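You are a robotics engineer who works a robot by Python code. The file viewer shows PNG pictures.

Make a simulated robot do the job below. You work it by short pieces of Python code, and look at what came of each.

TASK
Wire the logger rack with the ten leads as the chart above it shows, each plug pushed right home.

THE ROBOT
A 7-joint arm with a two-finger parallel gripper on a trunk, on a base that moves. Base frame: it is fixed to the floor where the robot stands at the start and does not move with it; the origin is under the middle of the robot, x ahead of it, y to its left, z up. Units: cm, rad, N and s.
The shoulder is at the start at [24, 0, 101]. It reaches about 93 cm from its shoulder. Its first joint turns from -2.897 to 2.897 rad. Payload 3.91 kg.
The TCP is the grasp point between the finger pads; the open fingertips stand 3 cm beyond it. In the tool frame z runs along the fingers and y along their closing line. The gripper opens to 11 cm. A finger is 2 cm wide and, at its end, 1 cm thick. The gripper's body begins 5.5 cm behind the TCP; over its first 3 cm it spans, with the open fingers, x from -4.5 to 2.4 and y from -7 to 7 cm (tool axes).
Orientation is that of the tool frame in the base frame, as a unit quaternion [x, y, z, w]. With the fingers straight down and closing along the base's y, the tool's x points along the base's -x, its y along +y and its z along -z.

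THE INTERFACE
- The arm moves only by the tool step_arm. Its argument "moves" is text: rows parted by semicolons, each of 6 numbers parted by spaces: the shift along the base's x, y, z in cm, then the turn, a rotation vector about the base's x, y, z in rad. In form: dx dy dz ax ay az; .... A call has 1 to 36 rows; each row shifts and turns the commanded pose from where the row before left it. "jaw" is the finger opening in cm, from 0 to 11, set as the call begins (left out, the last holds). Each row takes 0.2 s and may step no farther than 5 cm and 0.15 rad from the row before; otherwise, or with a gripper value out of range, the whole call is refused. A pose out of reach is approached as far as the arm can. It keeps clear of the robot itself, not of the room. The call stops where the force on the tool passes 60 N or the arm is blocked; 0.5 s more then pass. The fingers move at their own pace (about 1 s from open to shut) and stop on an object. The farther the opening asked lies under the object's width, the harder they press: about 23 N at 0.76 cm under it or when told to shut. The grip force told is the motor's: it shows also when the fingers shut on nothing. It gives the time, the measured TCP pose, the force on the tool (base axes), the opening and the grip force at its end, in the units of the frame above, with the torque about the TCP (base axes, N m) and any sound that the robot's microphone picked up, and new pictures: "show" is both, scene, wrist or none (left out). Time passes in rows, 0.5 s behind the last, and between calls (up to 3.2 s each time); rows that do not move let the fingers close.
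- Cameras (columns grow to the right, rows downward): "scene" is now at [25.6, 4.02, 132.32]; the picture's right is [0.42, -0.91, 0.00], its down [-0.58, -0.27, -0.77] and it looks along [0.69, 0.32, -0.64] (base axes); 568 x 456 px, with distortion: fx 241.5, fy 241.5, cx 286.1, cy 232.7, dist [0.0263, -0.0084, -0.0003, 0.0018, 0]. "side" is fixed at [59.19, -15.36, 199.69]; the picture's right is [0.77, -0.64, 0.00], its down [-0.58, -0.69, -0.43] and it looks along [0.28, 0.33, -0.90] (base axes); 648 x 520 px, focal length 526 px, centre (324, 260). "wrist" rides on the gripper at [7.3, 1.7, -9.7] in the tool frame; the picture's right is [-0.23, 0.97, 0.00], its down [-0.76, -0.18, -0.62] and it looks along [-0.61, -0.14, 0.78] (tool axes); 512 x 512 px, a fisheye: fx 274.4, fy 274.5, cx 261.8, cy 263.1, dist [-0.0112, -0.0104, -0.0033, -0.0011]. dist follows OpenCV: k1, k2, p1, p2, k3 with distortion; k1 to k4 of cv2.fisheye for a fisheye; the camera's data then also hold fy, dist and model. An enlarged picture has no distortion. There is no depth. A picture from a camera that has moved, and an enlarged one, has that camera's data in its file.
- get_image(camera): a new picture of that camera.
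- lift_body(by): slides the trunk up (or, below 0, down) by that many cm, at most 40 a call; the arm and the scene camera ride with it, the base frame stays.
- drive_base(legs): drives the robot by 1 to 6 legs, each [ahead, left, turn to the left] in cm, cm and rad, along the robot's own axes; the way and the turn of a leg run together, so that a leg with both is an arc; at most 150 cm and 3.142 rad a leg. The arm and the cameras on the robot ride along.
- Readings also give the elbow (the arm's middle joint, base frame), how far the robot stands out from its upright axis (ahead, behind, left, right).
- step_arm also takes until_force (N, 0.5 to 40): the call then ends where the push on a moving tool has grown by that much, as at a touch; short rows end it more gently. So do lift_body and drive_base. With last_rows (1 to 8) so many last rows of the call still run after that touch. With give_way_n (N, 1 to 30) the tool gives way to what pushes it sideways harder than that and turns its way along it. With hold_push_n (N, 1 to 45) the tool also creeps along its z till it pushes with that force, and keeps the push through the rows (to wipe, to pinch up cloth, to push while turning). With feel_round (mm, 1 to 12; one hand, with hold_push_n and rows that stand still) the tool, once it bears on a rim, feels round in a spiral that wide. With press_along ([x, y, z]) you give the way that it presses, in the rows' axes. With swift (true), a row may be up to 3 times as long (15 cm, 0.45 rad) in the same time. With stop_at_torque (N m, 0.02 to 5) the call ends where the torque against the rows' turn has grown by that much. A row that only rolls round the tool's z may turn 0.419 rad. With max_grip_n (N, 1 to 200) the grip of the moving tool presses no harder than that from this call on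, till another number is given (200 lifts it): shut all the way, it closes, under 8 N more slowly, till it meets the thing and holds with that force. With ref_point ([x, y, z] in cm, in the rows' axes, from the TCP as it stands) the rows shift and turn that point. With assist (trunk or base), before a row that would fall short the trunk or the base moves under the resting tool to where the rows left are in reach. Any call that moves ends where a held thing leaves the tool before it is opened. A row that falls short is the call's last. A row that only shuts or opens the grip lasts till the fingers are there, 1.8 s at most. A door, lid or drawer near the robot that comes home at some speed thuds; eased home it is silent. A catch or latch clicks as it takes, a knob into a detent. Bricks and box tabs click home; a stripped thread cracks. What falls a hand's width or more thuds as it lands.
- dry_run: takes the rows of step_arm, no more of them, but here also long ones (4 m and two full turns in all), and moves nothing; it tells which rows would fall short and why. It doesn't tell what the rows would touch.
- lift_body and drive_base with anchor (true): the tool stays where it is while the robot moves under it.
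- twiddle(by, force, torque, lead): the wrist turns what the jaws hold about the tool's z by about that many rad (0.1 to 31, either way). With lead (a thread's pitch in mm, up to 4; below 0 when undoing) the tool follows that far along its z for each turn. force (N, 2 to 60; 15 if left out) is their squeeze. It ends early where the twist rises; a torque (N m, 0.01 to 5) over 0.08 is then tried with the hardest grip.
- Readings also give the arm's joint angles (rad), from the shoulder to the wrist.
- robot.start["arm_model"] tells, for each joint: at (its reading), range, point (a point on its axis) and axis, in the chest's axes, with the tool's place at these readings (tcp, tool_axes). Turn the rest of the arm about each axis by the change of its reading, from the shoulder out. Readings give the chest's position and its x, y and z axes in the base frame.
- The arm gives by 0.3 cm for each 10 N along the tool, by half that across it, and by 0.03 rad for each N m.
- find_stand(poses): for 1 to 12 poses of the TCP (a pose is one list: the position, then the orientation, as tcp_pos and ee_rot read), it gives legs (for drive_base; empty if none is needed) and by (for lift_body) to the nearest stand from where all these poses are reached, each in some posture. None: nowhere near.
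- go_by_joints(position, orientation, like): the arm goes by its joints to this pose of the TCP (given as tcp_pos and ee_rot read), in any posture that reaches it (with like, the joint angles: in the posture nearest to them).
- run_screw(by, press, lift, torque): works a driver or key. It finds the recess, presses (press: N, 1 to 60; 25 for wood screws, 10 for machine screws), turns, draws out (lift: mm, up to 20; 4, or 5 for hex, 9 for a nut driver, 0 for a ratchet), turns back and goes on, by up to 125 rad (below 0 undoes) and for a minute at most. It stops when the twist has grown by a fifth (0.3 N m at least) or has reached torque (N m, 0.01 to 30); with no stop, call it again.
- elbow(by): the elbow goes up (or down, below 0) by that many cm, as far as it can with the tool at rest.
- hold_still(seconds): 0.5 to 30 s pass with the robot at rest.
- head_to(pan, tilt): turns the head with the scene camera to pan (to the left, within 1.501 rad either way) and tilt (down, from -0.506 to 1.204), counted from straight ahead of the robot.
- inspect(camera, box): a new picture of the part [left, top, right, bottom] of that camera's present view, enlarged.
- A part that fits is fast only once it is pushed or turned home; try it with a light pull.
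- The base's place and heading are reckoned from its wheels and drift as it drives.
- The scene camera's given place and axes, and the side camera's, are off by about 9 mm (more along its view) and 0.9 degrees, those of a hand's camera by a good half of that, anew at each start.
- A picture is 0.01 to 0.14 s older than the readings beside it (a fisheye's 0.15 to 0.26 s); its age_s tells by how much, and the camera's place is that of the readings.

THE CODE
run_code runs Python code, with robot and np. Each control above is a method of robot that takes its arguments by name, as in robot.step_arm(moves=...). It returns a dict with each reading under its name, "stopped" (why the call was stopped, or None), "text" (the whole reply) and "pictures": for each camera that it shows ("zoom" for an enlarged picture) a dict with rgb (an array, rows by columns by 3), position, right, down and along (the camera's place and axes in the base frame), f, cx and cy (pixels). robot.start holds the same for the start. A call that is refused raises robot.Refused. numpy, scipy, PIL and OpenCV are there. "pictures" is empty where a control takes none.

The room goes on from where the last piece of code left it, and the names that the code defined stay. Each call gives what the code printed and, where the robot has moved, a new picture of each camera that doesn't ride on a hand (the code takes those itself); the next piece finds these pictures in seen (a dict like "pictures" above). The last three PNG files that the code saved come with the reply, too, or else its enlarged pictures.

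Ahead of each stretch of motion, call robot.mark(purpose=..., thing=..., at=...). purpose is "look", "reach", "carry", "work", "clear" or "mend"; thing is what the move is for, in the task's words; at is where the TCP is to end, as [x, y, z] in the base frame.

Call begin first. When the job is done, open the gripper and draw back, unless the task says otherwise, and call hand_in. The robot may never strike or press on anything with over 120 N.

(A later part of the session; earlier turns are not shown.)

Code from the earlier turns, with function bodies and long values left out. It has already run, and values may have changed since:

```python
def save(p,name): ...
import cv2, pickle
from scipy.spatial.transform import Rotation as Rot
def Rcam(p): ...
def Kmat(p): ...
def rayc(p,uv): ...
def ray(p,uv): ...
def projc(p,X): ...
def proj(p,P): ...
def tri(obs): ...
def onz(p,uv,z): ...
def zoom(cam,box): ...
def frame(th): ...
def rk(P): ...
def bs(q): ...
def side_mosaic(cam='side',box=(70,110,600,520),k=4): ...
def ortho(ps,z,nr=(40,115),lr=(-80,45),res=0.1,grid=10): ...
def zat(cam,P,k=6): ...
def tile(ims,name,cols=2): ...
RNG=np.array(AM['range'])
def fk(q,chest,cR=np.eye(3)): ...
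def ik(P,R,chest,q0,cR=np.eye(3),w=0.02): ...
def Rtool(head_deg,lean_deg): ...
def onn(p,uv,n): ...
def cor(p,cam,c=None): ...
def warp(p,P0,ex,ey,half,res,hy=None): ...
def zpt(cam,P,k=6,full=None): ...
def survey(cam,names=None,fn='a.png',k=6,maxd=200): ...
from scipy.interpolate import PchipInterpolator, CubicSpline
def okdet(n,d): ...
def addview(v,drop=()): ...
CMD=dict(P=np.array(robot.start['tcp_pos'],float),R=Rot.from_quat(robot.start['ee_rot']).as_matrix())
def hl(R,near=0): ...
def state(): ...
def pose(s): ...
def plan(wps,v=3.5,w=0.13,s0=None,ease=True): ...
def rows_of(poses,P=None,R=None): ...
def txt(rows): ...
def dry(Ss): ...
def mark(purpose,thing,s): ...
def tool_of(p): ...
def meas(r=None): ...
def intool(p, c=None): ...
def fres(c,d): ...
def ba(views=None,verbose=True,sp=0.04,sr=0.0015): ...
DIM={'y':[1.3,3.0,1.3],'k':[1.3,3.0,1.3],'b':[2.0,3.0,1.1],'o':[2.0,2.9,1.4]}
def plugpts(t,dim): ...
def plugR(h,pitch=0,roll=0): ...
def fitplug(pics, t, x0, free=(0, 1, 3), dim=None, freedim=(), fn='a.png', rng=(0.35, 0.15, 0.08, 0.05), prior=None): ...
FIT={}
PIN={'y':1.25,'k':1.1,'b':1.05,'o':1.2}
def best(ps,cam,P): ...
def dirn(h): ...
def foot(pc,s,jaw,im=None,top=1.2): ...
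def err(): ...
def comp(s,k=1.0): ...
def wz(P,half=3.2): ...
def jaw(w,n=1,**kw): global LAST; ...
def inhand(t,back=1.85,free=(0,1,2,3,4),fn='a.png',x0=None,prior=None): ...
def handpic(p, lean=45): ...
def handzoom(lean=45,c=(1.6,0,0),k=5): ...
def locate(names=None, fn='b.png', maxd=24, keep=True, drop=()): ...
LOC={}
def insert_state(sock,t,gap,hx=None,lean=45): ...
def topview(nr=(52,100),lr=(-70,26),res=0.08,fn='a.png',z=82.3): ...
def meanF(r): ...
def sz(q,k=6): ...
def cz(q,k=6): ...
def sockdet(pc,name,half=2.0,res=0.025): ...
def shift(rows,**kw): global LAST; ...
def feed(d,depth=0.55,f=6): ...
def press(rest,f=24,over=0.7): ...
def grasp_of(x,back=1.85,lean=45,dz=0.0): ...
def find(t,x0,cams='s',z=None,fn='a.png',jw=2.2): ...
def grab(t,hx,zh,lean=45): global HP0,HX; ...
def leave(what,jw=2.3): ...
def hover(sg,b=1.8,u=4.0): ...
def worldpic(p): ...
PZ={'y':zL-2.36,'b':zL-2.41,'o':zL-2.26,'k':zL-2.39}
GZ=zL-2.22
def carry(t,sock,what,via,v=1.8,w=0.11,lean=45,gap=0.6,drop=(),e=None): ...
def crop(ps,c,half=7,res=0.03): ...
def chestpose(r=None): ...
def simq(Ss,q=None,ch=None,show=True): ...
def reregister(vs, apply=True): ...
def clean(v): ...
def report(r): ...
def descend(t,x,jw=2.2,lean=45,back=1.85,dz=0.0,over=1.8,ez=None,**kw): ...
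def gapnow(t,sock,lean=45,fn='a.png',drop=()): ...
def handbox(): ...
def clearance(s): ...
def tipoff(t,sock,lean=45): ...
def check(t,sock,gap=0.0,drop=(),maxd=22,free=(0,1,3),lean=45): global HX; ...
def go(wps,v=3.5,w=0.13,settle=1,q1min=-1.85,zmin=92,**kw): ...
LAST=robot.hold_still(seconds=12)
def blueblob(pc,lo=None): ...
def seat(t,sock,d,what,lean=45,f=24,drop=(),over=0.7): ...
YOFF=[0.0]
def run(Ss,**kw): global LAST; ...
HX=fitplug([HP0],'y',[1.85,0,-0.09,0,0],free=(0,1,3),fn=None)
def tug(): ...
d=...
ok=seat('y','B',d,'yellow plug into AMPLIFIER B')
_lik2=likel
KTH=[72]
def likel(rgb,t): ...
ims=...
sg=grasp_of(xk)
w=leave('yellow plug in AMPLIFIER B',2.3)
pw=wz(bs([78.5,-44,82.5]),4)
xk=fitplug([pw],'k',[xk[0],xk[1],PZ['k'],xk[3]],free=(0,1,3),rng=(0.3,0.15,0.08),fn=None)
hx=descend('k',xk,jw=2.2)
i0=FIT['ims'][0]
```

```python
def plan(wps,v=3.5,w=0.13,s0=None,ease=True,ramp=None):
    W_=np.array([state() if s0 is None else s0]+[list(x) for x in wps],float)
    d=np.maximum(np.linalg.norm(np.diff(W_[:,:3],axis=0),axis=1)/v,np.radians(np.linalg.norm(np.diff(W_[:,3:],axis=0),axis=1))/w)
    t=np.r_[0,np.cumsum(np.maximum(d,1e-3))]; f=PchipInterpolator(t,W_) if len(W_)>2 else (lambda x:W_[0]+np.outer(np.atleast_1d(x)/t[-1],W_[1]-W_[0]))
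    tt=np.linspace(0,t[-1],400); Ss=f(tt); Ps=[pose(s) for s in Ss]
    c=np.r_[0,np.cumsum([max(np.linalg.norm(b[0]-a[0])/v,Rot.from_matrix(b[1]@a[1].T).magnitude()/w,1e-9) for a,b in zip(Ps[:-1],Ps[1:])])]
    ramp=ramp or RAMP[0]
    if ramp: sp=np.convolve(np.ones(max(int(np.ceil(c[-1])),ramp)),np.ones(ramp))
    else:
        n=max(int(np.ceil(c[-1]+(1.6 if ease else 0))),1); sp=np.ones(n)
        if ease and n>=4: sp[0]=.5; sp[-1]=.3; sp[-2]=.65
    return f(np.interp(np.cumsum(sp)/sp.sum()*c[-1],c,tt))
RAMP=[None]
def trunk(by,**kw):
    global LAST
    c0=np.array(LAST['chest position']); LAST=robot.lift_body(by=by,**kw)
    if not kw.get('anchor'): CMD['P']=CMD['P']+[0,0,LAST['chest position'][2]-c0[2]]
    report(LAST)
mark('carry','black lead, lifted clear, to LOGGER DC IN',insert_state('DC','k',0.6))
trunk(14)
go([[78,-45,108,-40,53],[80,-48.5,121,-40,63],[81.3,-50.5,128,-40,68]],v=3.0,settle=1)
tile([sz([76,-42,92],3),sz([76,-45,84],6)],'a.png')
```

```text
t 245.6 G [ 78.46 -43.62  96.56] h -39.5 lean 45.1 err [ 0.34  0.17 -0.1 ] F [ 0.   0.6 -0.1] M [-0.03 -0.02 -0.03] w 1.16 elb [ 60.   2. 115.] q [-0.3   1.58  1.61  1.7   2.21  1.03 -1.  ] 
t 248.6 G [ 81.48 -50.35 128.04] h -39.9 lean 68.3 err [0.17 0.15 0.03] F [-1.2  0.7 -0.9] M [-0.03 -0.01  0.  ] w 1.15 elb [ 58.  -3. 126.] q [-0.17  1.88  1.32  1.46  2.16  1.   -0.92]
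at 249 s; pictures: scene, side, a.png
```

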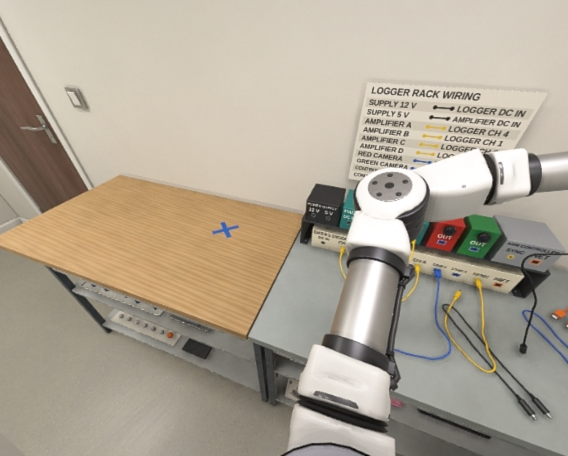

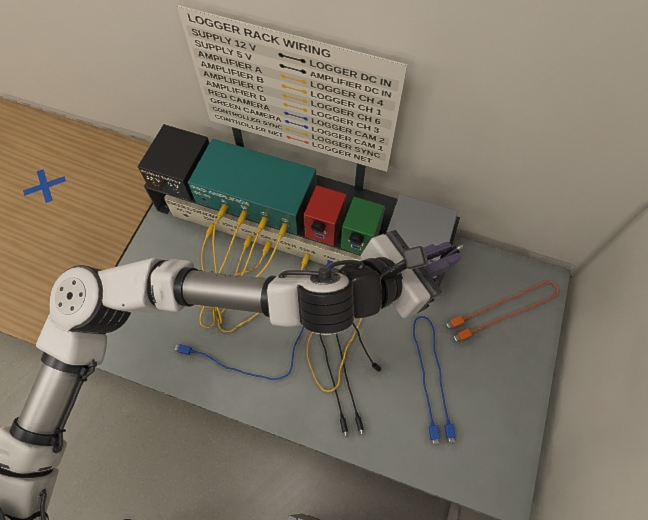

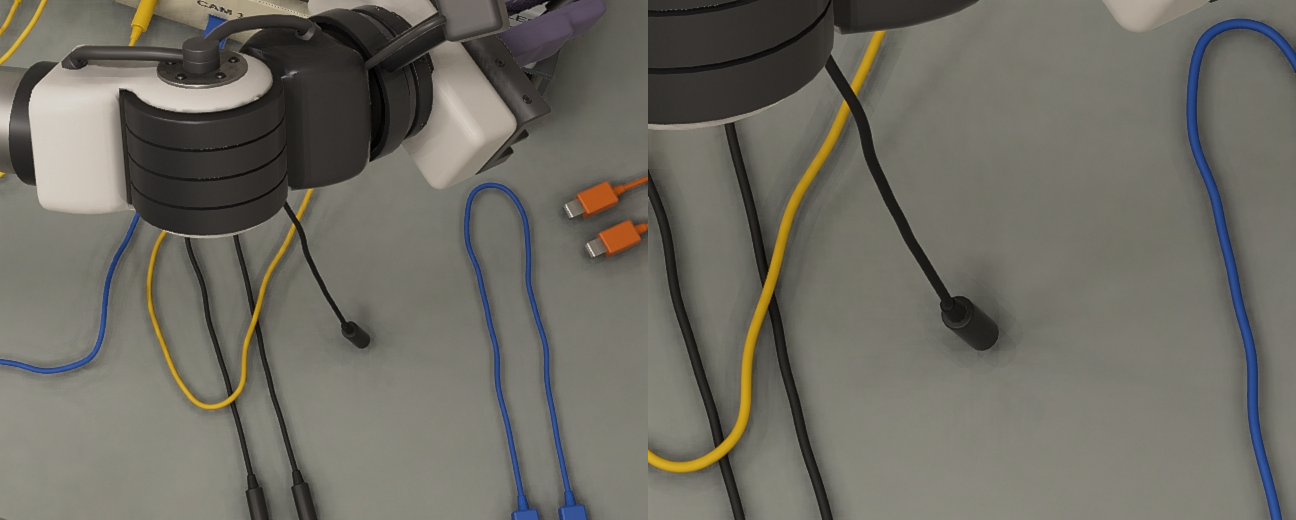

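```python
wpT=[[80.3,-49.3,134,-40,69],[76,-41,138.5,-36,70],[71.5,-20,139,-20,72],[70.5,5,139,10,72],[73.5,27,139,36,72],[76,38,137,44,72]]
RAMP[0]=7
o=simq(plan(wpT,4.2)); print(len(o),o[::4,[0,1,3,4,5,6,7,8,9]].round(1).tolist())
go(wpT,v=4.2,settle=0); RAMP[0]=None
tile([cz([72,33,92],2.5),sz([72,33,86],4)],'a.png')
```

```text
sim end q [-1.51  1.77  0.95  1.68  2.35  1.44 -0.9 ] elbow [ 32.  32. 124.] | min q1 -1.51 max q4 2.15 min elbow z 124 max|q5| 2.35 max|q6| 1.61 max|q7| 1.07 max err 0.02
29 [[-0.2, 1.9, 1.5, 2.1, 1.0, -0.9, 58.0, -3.1, 126.8], [-0.2, 2.0, 1.5, 2.0, 1.1, -0.9, 56.7, -1.5, 130.2], [-0.6, 2.0, 1.8, 2.0, 1.2, -1.0, 53.1, 10.6, 132.0], [-1.0, 1.9, 2.1, 1.9, 1.4, -1.1, 46.7, 21.4, 130.0], [-1.3, 1.9, 2.1, 2.0, 1.6, -1.1, 38.8, 28.0, 127.9], [-1.5, 1.8, 2.0, 2.1, 1.6, -1.0, 33.1, 30.9, 126.1], [-1.5, 1.8, 1.8, 2.3, 1.5, -0.9, 31.8, 31.6, 125.0], [-1.5, 1.8, 1.7, 2.4, 1.4, -0.9, 32.0, 31.8, 124.0]]
t 255.3 G [ 76.25  38.13 137.03] h 44.1 lean 72.1 err [0.26 0.13 0.03] F [-0.1 -0.1  0. ] M [-0.04 -0.    0.01] w 1.16 elb [ 34.  32. 122.] q [-1.45  1.7   0.88  1.66  2.43  1.5  -0.83]
at 258 s; pictures: scene, side, a.png
```

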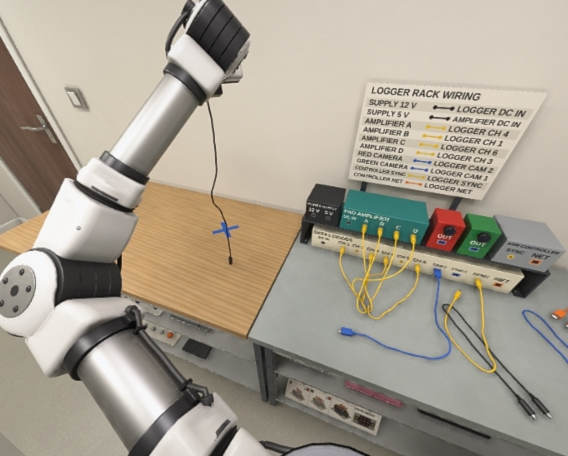

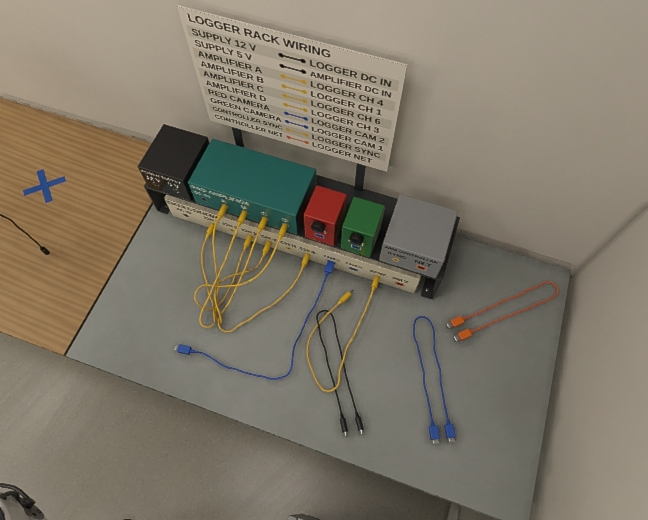

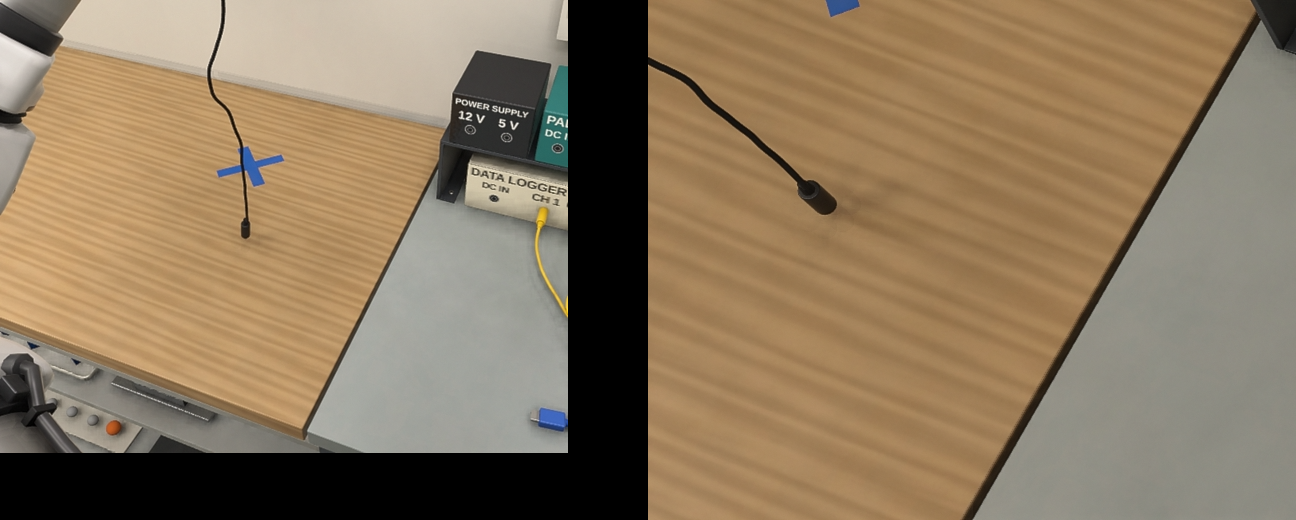

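```python
def report_ok(): pass
HXk=HX.copy()
s=insert_state('DC','k',0.6); s=s-np.r_[0.2,0.18,0.03,0,0]
go([[76,37.2,132.5,43,70],[76.5,30,123,35,64],[78.5,17,105,15,53],[83,11,91,3,46],[87.5,10.3,86,0,45],s],v=3.0,settle=2)
d=check('k','DC',free=(0,1))
```

```text
t 265.9 G [91.59 10.24 85.03] h 0.0 lean 45.0 err [0.52 0.05 0.07] F [-0.1  0.8 -0.1] M [-0.04 -0.    0.01] w 1.15 elb [43. 25. 99.] q [-1.16  1.1   1.46  1.62  2.44  1.01 -0.59] 
plug [ 1.83  0.02 -0.13] h -0.1 pitch 0.0 roll 0.0 dim [1.29 2.8  1.29] n [38] med 0.006
located [91.59 10.39 85.05  0.07 44.96] shift [0.   0.15 0.02] {'DC': 0.003}
tip to go [ 0.28 -0.05 -0.05] axis yaw 0.4 pitch -0.0
at 266 s; pictures: scene, side, a.png, b.png
```

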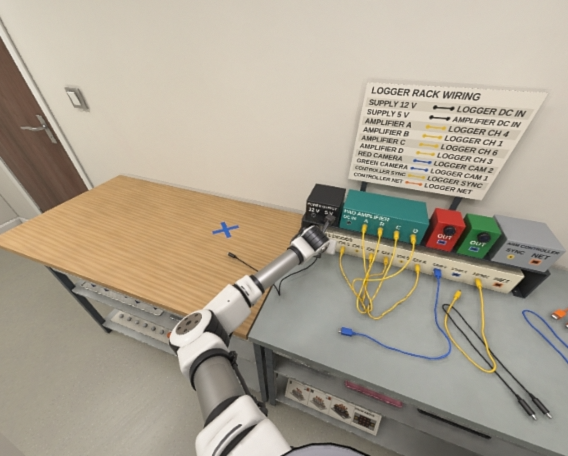

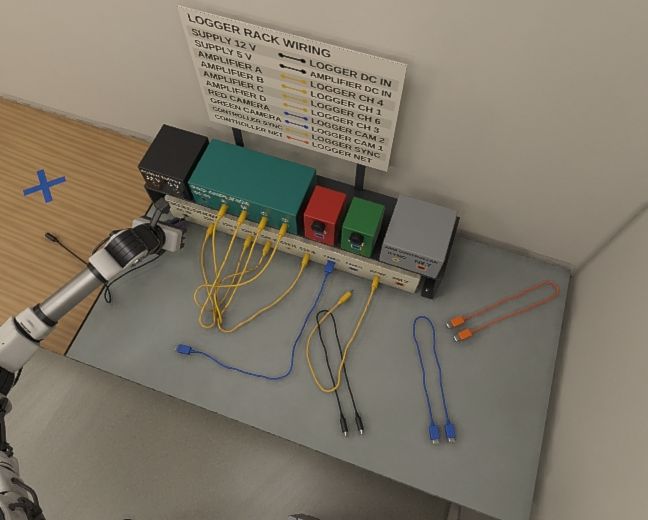

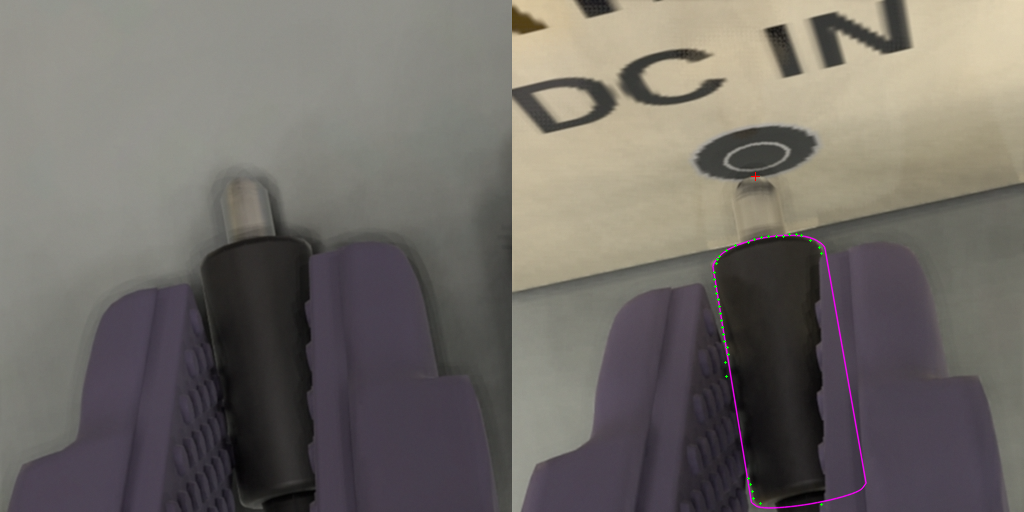

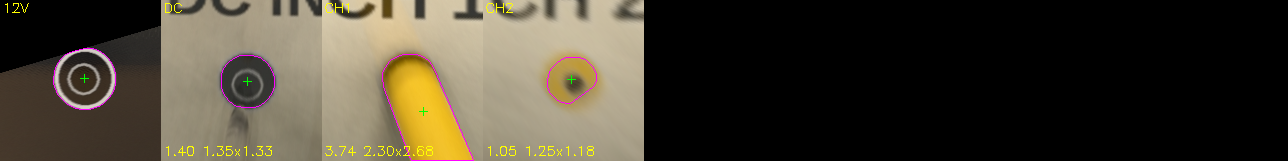

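```python
import inspect as _i
print(np.round(state(),2), d, HX)
```

```text
[91.07 10.18 84.97 -0.35 45.  ] [ 0.284 -0.046 -0.051] [ 1.826  0.022 -0.13  -0.091  0.     0.     1.29   2.8    1.29 ]
at 266 s; pictures: none, as the robot has not moved
```

```python
ok=seat('k','DC',d,'black plug into LOGGER DC IN'); print(ok)
```

```text
t 267.0 G [91.92 10.34 84.84] h 0.0 lean 44.9 err [ 0.18  0.2  -0.07] F [-2.5 -1.   0.1] M [-0.    0.07 -0.05] w 1.16 elb [43. 24. 99.] q [-1.15  1.11  1.46  1.6   2.44  1.   -0.59] 
t 268.5 G [92.76 10.21 85.06] h 0.1 lean 44.1 err [-0.21  0.07  0.17] F [-18.4  -0.1   0.7] M [ 0.01  0.43 -0.08] w 1.16 elb [44. 24. 99.] q [-1.12  1.12  1.44  1.56  2.41  1.   -0.58] 
  > heard: snap
t 269.8 G [92.6  10.22 84.92] h 0.1 lean 45.3 err [ 0.43  0.08 -0.  ] F [ 6.  -0.3  0.2] M [-0.01 -0.09 -0.01] w 1.16 elb [43. 24. 99.] q [-1.13  1.11  1.45  1.58  2.44  0.99 -0.58] 
pull [ 6.036 -0.769 -0.35 ]
plug [ 1.91  0.01 -0.13] h -0.1 pitch 0.0 roll 0.0 dim [1.29 2.8  1.29] n [32] med 0.004
located [92.75 10.35 84.9   0.22 45.32] shift [ 0.15  0.13 -0.02] {'CH2': 0.003}
gap -0.01 plug off socket l,z: 0.00 -0.08
True
at 270 s; pictures: scene, side, a.png
```

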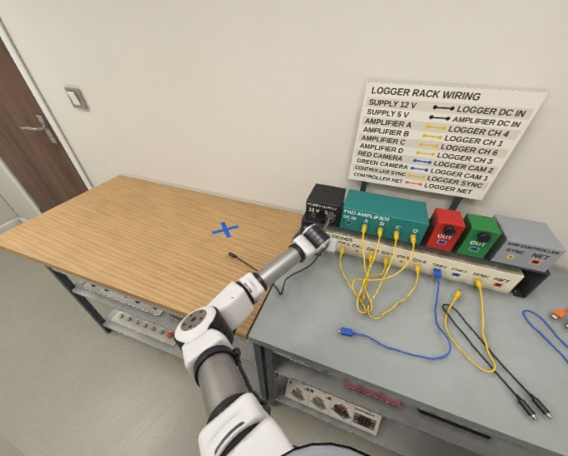

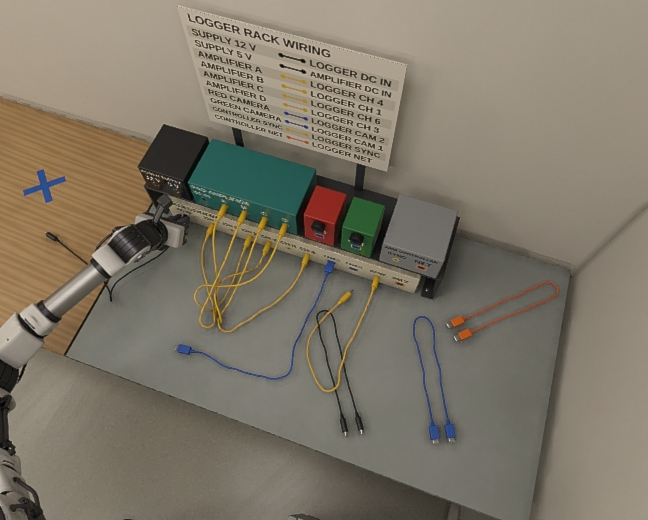

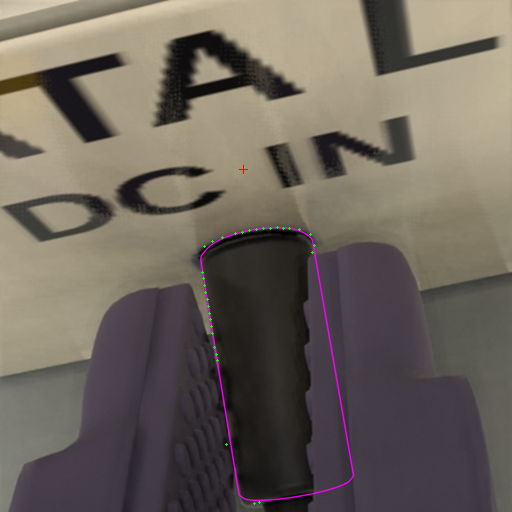

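```python
print(PZ,KTH,YOFF,RAMP)
q=np.array([78,39,PZ['k']])
tile([sz(q,6),cz(q,6)],'a.png')
```

```text
{'y': np.float64(82.52592871922035), 'b': np.float64(82.47592871922035), 'o': np.float64(82.62592871922034), 'k': np.float64(82.52592871922035)} [68] [0] [None]
at 270 s; pictures: a.png
```

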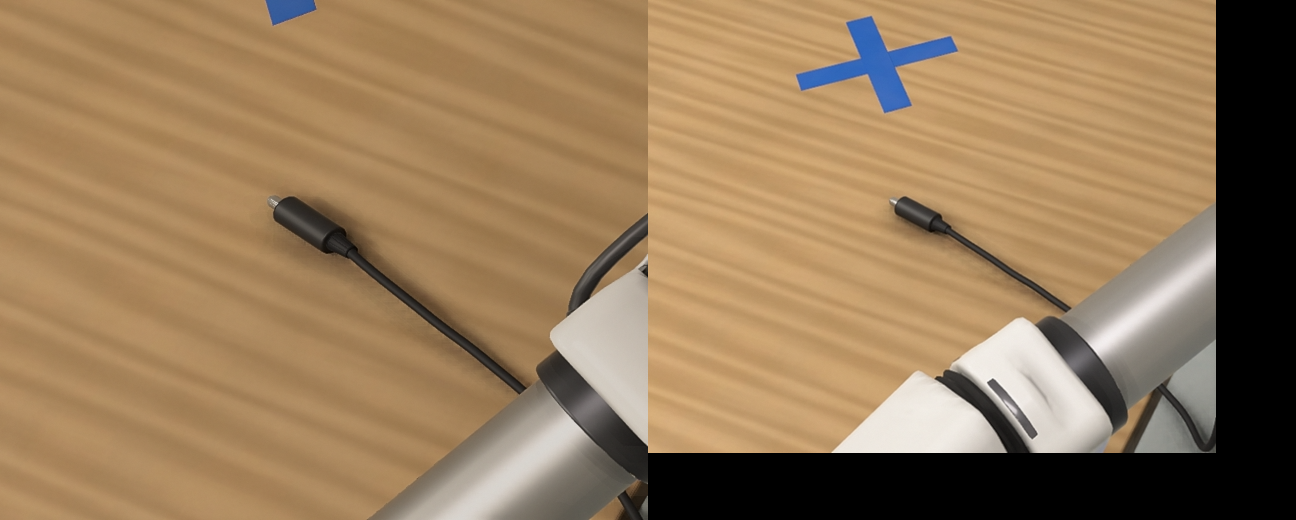

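```python
p=sz(q,6)
def onz(p,u,v,z):
    r=p['along']+p['right']*(u-p['cx'])/p['f']+p['down']*(v-p['cy'])/p['f']; return rk(p['position']+r*(z-p['position'][2])/r[2])
a=onz(p,281,207,PZ['k']); b=onz(p,333,241,PZ['k']); print(a,b); h=np.degrees(np.arctan2(*(a-b)[1::-1])); print(h)
x=find('k',[*a,h],'sc')
sg=grasp_of(x); print(sg)
s0=state(); w=s0+[-2.2,0,2.6,0,0]
wps=[w,[82,17,92,15,45],hover(sg)]
o=simq(plan(wps)); print(o[::2].round(2))
print(LAST['joint angles'],RNG)
```

```text
[79.508 42.06  82.526] [78.816 39.145 82.526]
76.65147588007919
plug [79.47 41.79 82.53] h 76.9 pitch 0.0 roll 0.0 dim [1.29 2.8  1.29] n [86, 8] med 0.011
[79.056 39.992 82.666 76.914 45.   ]
sim end q [-1.28  1.1   1.34  1.48  2.86  1.66 -1.43] elbow [39. 27. 99.] | min q1 -1.44 max q4 1.97 min elbow z 99 max|q5| 2.86 max|q6| 1.66 max|q7| 1.43 max err 0.00
[[-1.17  1.12  1.45  1.65  2.43  1.03 -0.59 42.39 24.91 99.38  0.  ]
 [-1.3   1.13  1.44  1.85  2.44  1.16 -0.67 38.85 27.23 99.82  0.  ]
 [-1.41  1.12  1.43  1.97  2.51  1.3  -0.81 35.46 28.66 99.72  0.  ]
 [-1.44  1.11  1.42  1.96  2.61  1.41 -0.96 34.54 28.82 99.38  0.  ]
 [-1.43  1.1   1.4   1.89  2.69  1.52 -1.1  34.85 28.61 99.19  0.  ]
 [-1.39  1.1   1.38  1.77  2.77  1.6  -1.23 36.07 28.09 99.05  0.  ]
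 [-1.32  1.09  1.35  1.59  2.84  1.65 -1.36 38.08 27.18 99.    0.  ]
 [-1.28  1.1   1.34  1.48  2.86  1.66 -1.43 39.33 26.68 99.24  0.  ]]
[-1.133, 1.108, 1.449, 1.576, 2.436, 0.991, -0.581] [[-2.862  2.862]
 [-1.152  2.164]
 [-2.566  2.566]
 [ 0.035  2.566]
 [-2.862  2.862]
 [-2.007  2.007]
 [-3.002  3.002]]
at 270 s; pictures: a.png
```

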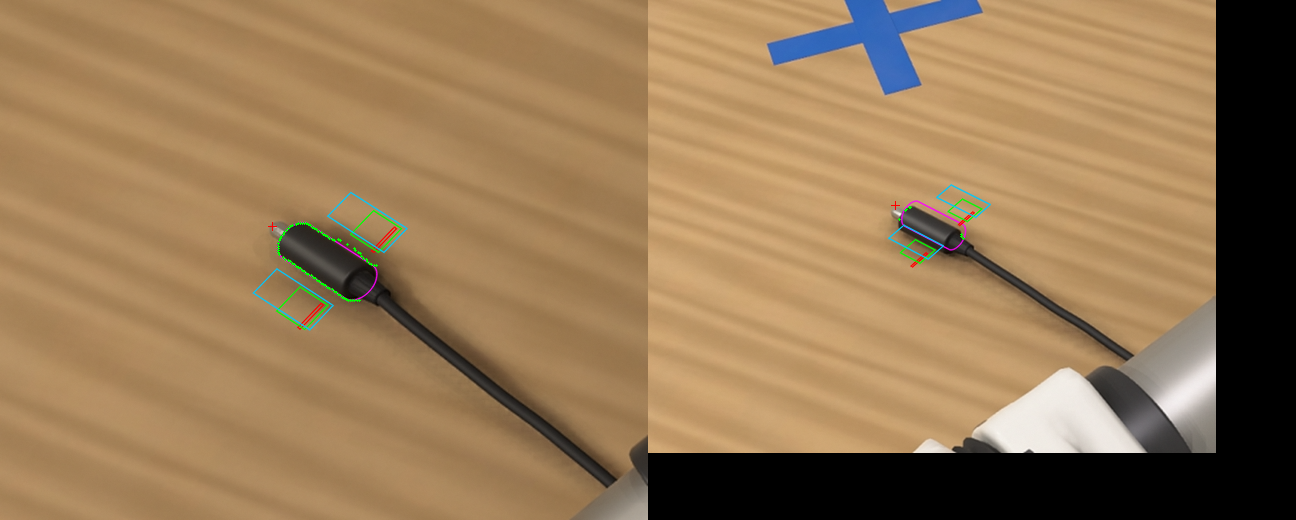

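```python
def nullq(by,q=None):
    q=np.array(LAST['joint angles'] if q is None else q,float); c,cR=chestpose(); P,R,pts,_=fk(q,c,cR); z=pts[3][2]+by
    for it in range(400):
        p,r,pts,axs=fk(q,c,cR); e=np.r_[P-p,30*Rot.from_matrix(R@r.T).as_rotvec()]
        J=np.vstack([np.cross(axs,p-pts).T,30*axs.T]); N=np.linalg.svd(J)[2][-1]
        dz=(np.cross(axs[:3],pts[3]-pts[:3])[:,2]*N[:3]).sum(); 
        q=q+np.linalg.pinv(J)@e+N*np.clip((z-pts[3][2])/dz,-0.02,0.02)
    return q
for by in (0,6,12,18):
    qq=nullq(by); print(by,qq.round(2)); 
    s12=insert_state('12V','k',0.6)
    o=simq(plan(wps+[sg]),q=qq); o2=simq(plan([sg+[0,0,10,0,0],[84,22,98,20,45],s12],s0=sg),q=o[-1,:7])
```

```text
0 [-1.13  1.11  1.45  1.58  2.44  0.99 -0.58]
sim end q [-1.28  1.09  1.39  1.38  2.86  1.55 -1.46] elbow [39. 26. 99.] | min q1 -1.43 max q4 1.97 min elbow z 99 max|q5| 2.86 max|q6| 1.70 max|q7| 1.46 max err 0.01
sim end q [-1.2   1.24  1.29  1.64  2.23  1.14 -0.46] elbow [ 42.  27. 104.] | min q1 -1.38 max q4 1.86 min elbow z 99 max|q5| 2.84 max|q6| 1.70 max|q7| 1.45 max err 0.00
6 [-1.14  1.31  1.65  1.58  2.35  0.86 -0.76]
sim end q [-1.29  1.25  1.59  1.38  2.67  1.5  -1.61] elbow [ 40.  28. 103.] | min q1 -1.44 max q4 1.97 min elbow z 103 max|q5| 2.67 max|q6| 1.62 max|q7| 1.61 max err 0.01
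sim end q [-1.23  1.41  1.46  1.64  2.12  1.   -0.57] elbow [ 42.  29. 109.] | min q1 -1.42 max q4 1.86 min elbow z 104 max|q5| 2.66 max|q6| 1.62 max|q7| 1.60 max err 0.00
12 [-1.1   1.49  1.83  1.58  2.29  0.72 -0.95]
sim end q [-1.27  1.43  1.8   1.38  2.47  1.4  -1.76] elbow [ 41.  29. 109.] | min q1 -1.42 max q4 1.97 min elbow z 109 max|q5| 2.47 max|q6| 1.51 max|q7| 1.77 max err 0.02
sim end q [-1.24  1.6   1.64  1.64  2.01  0.83 -0.69] elbow [ 42.  29. 116.] | min q1 -1.42 max q4 1.86 min elbow z 110 max|q5| 2.46 max|q6| 1.50 max|q7| 1.75 max err 0.00
18 [-1.03  1.68  2.03  1.58  2.26  0.56 -1.16]
sim end q [-1.21  1.6   2.02  1.38  2.29  1.27 -1.89] elbow [ 43.  29. 114.] | min q1 -1.36 max q4 1.97 min elbow z 114 max|q5| 2.34 max|q6| 1.36 max|q7| 1.91 max err 0.02
sim end q [-1.2   1.8   1.83  1.64  1.91  0.65 -0.8 ] elbow [ 43.  28. 122.] | min q1 -1.39 max q4 1.86 min elbow z 115 max|q5| 2.27 max|q6| 1.35 max|q7| 1.88 max err 0.00
at 270 s; pictures: none, as the robot has not moved
```

```python
w=leave('black plug in LOGGER DC IN')
mark('reach','other plug of the black lead',sg)
robot.elbow(by=8) if False else None
go([w,[82,17,92,15,45],hover(sg)],settle=2)
x=find('k',x[:4],'w'); locate(fn=None)
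```

```text
t 271.0 G [92.61 10.23 84.91] h 0.0 lean 45.3 err [ 0.44  0.09 -0.01] F [ 0.6 -0.  -0.1] M [-0.01 -0.01  0.01] w 2.33 elb [43. 24. 99.] q [-1.13  1.11  1.45  1.57  2.44  0.99 -0.58] 
t 274.7 G [79.09 38.43 86.83] h 77.1 lean 44.9 err [0.45 0.2  0.17] F [ 0.1 -0.4 -0.2] M [ 0.    0.   -0.01] w 2.33 elb [ 40.  29. 107.] q [-1.29  1.35  1.62  1.46  2.56  1.55 -1.66] 
plug [79.23 41.72 82.53] h 82.3 pitch 0.0 roll 0.0 dim [1.29 2.8  1.29] n [42] med 0.017
located [79.09 38.43 86.83 77.06 44.92] shift [-0. -0. -0.] {}
at 275 s; pictures: scene, side, a.png
```

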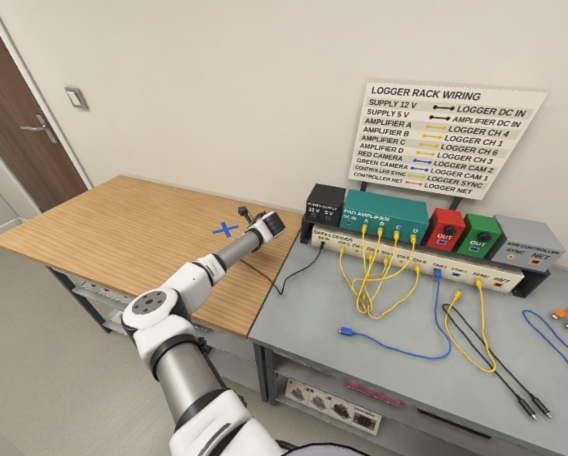

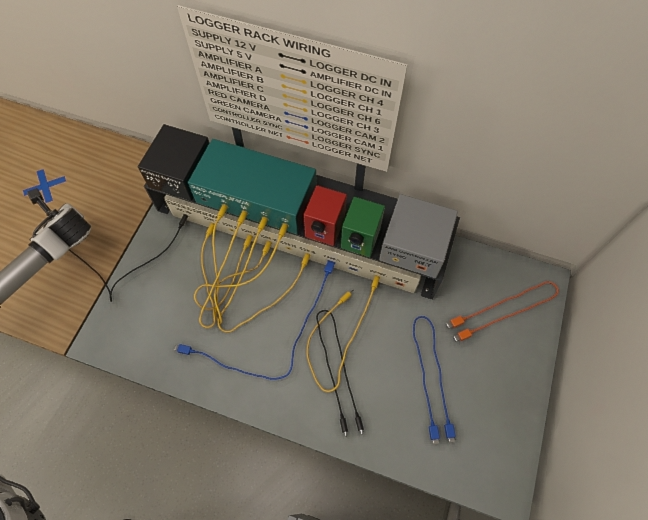

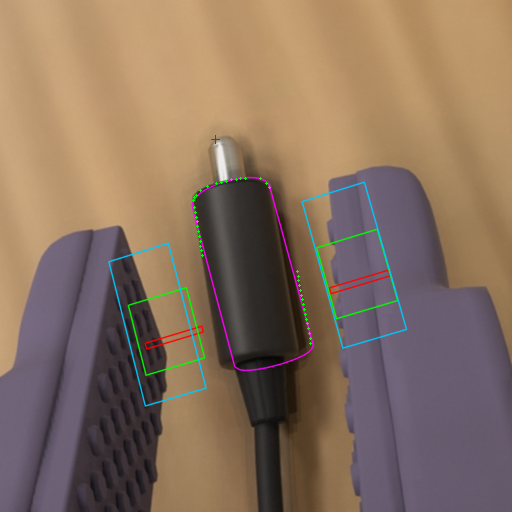

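```python
qq=np.array(x[:3])-1.4*dirn(x[3]); p=wz(bs(qq),4.0)
for th in (45,55):
    KTH[0]=th; xx=fitplug([p],'k',[79.3,41.75,PZ['k'],77],free=(0,1,3),fn='a%d.png'%th)
print(p['rgb'][270,200:310:4].astype(int).tolist())
```

```text
plug [79.35 41.64 82.53] h 77.2 pitch 0.0 roll 0.0 dim [1.29 2.8  1.29] n [38] med 0.002
plug [79.21 41.74 82.53] h 77.2 pitch 0.0 roll 0.0 dim [1.29 2.8  1.29] n [44] med 0.002
[[163, 130, 97], [157, 126, 95], [155, 125, 97], [73, 60, 49], [59, 51, 46], [62, 57, 52], [71, 67, 63], [90, 86, 82], [104, 101, 97], [105, 102, 97], [91, 87, 84], [76, 73, 70], [68, 65, 62], [63, 59, 57], [58, 54, 52], [56, 52, 50], [55, 53, 49], [55, 51, 47], [53, 46, 43], [49, 43, 38], [50, 42, 34], [51, 43, 34], [61, 48, 34], [53, 39, 24], [49, 35, 20], [77, 57, 38], [114, 87, 60], [131, 100, 69]]
at 275 s; pictures: a45.png, a55.png
```

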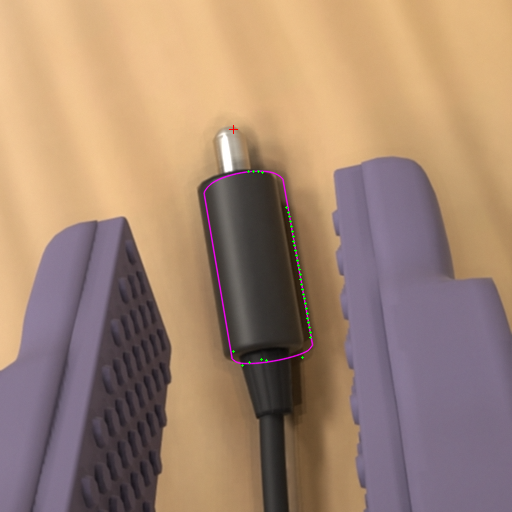

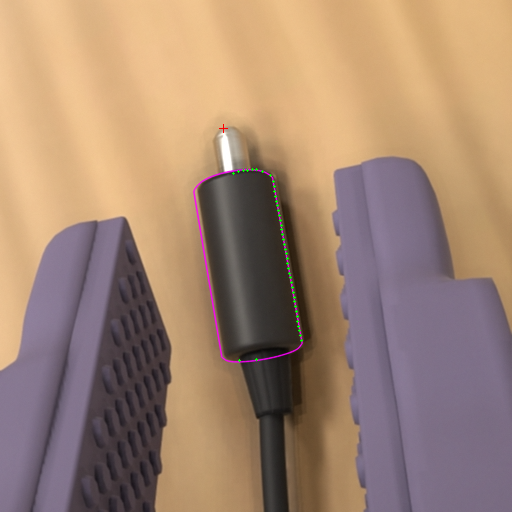

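```python
KTH[0]=68
x=np.r_[79.26,41.72,PZ['k'],77.2,0,0]
hx=descend('k',x,until_force=4)
```

```text
t 277.1 G [78.89 39.94 82.56] h 77.5 lean 45.0 err [0.5  0.22 0.02] F [-0.1 -0.1  0.8] M [-0.02  0.03  0.01] w 2.22 elb [ 40.  29. 106.] q [-1.28  1.35  1.71  1.38  2.55  1.45 -1.7 ] 
mean F [0.132 0.259 0.48 ]
plug [ 1.76  0.06 -0.14] h 12.2 pitch 0.0 roll 0.0 dim [1.29 2.8  1.29] n [26] med 0.018
at 277 s; pictures: scene, side, a.png
```

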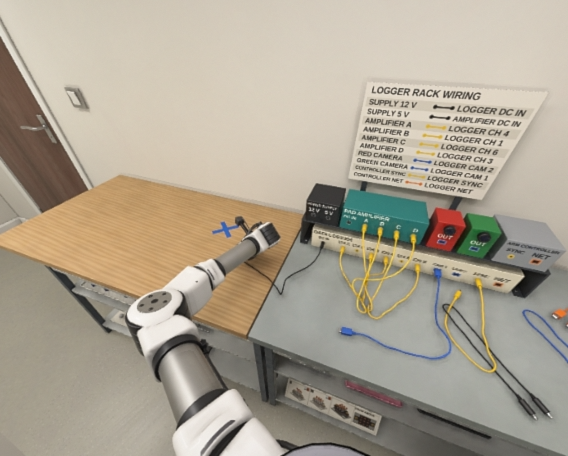

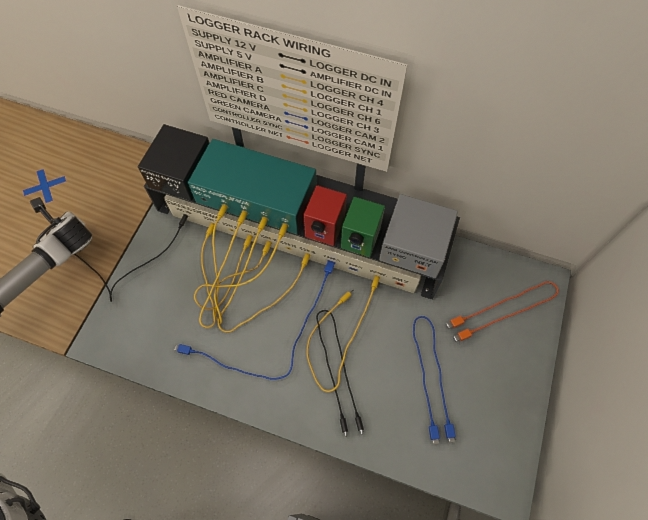

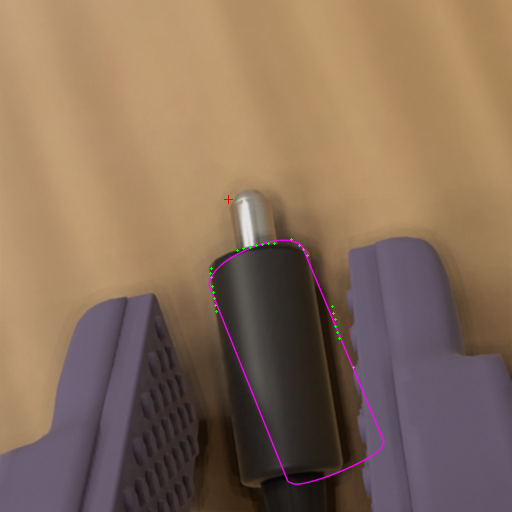

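```python
jaw(0); HP0=handzoom(45)
HX=fitplug([HP0],'k',[1.8,0,-0.05,0,0],free=(0,1),fn=None)
d=carry('k','12V','black plug to SUPPLY 12 V',via=lambda a,b:[a+[0,-1.5,4,0,0],[83,24,95,25,45],b+[-3,0.3,0.3,0,0]],v=3.0,w=0.13,e=[0.2,0.2,0.05])
```

```text
t 277.9 G [78.88 39.93 82.56] h 77.5 lean 45.0 err [0.49 0.21 0.02] F [ 0.  -0.4  0. ] M [ 0.01 -0.01 -0.03] w 1.19 elb [ 40.  29. 106.] q [-1.28  1.35  1.71  1.38  2.55  1.45 -1.7 ] 
plug [ 1.76 -0.   -0.05] h 0.0 pitch 0.0 roll 0.0 dim [1.29 2.8  1.29] n [27] med 0.007
t 281.6 G [91.49 14.94 96.35] h -0.2 lean 45.0 err [0.3  0.01 0.01] F [ 0.5 -0.2 -0.5] M [-0.01 -0.01  0.  ] w 1.19 elb [ 42.  29. 114.] q [-1.23  1.55  1.58  1.63  2.04  0.89 -0.65] 
plug [ 1.78 -0.02 -0.05] h -2.5 pitch 0.0 roll 0.0 dim [1.29 2.8  1.29] n [16] med 0.003
located [91.65 15.15 96.33 -0.16 45.05] shift [ 0.16  0.21 -0.04] {'12V': 0.006, '5V': 0.007}
tip to go [0.32 0.   0.07] axis yaw -2.3 pitch 0.0
at 282 s; pictures: scene, side, a.png, b.png
```

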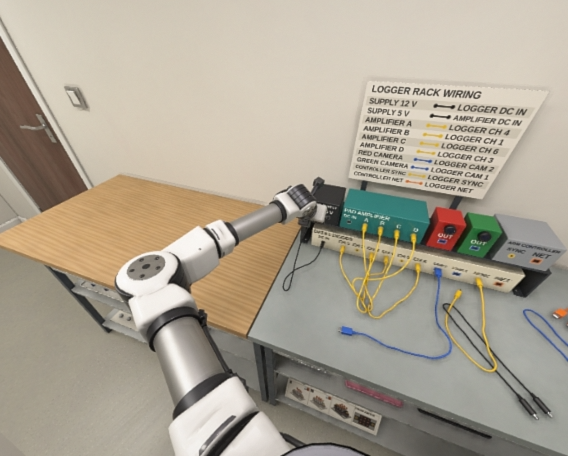

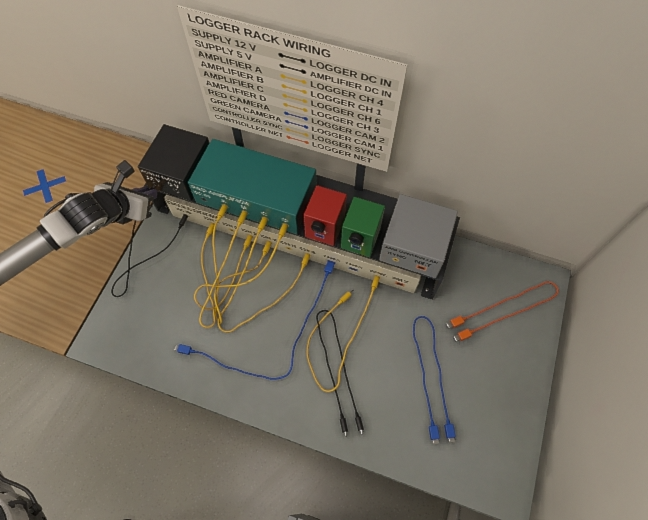

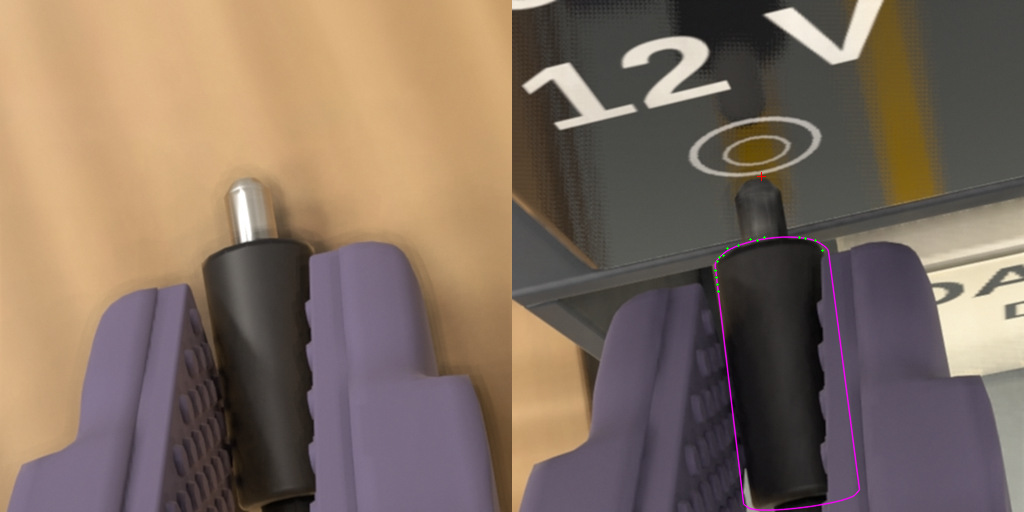

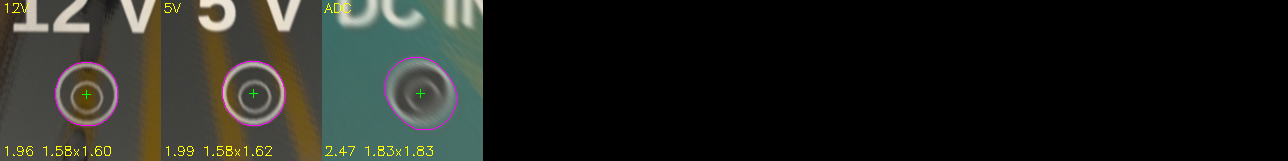

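```python
HX=np.r_[1.77,0.0,-0.05,0,0,0,HX[6:]]
d=tipoff('k','12V',45)
ok=seat('k','12V',d,'black plug into SUPPLY 12 V'); print(ok)
```

```text
tip to go [ 0.33 -0.06  0.07] axis yaw 0.3 pitch 0.0
t 283.7 G [91.96 15.19 96.5 ] h -0.1 lean 44.7 err [0.05 0.31 0.09] F [-2.7  0.3 -0.7] M [0.   0.12 0.01] w 1.19 elb [ 43.  29. 114.] q [-1.21  1.55  1.58  1.61  2.03  0.89 -0.64] 
t 285.2 G [92.83 14.93 96.49] h -0.3 lean 44.2 err [-0.31  0.07  0.09] F [-20.7  -1.1   1. ] M [ 0.02  0.32 -0.02] w 1.19 elb [ 44.  28. 114.] q [-1.18  1.53  1.59  1.56  2.03  0.88 -0.62] 
  > heard: snap
t 286.7 G [92.84 14.89 96.37] h -0.3 lean 45.1 err [ 0.6   0.03 -0.04] F [ 2.5 -0.5  0.4] M [-0.02 -0.03 -0.05] w 1.19 elb [ 43.  28. 114.] q [-1.2   1.53  1.59  1.58  2.05  0.87 -0.63] 
pull [ 2.694 -0.545 -0.42 ]
plug [ 1.78  0.01 -0.05] h 0.1 pitch 0.0 roll 0.0 dim [1.29 2.8  1.29] n [34] med 0.004
located [92.95 15.08 96.37 -0.26 45.11] shift [ 0.11  0.19 -0.01] {'5V': 0.003}
gap -0.03 plug off socket l,z: -0.01 -0.02
True
at 287 s; pictures: scene, side, a.png
```

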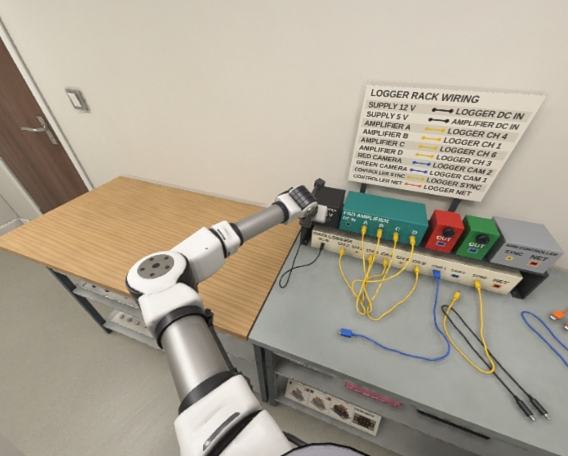

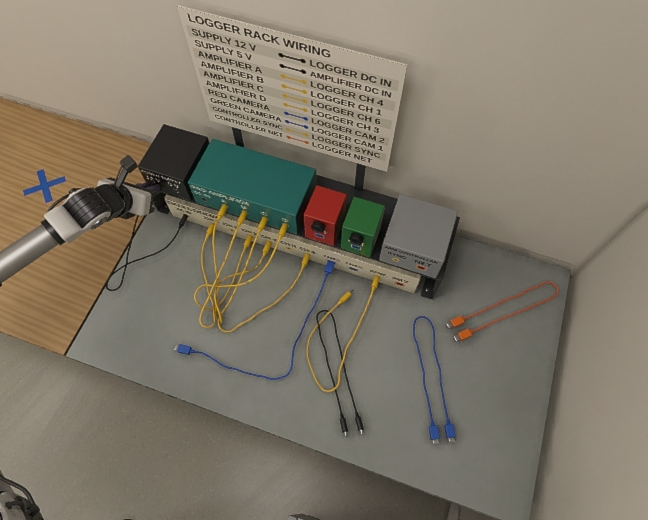

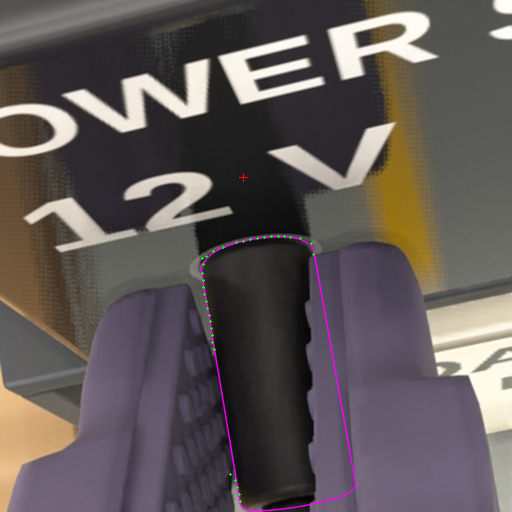

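```python
ps=topview(nr=(54,98),lr=(-56,-18),res=0.04,fn='a.png')
tile([sz([83,-31,82.2],14),cz([83,-31,82.2],14)],'b.png')
tile([sz([69,-38,82.2],12),cz([69,-38,82.2],12)],'c.png')
```

```text
at 287 s; pictures: a.png, b.png, c.png
```

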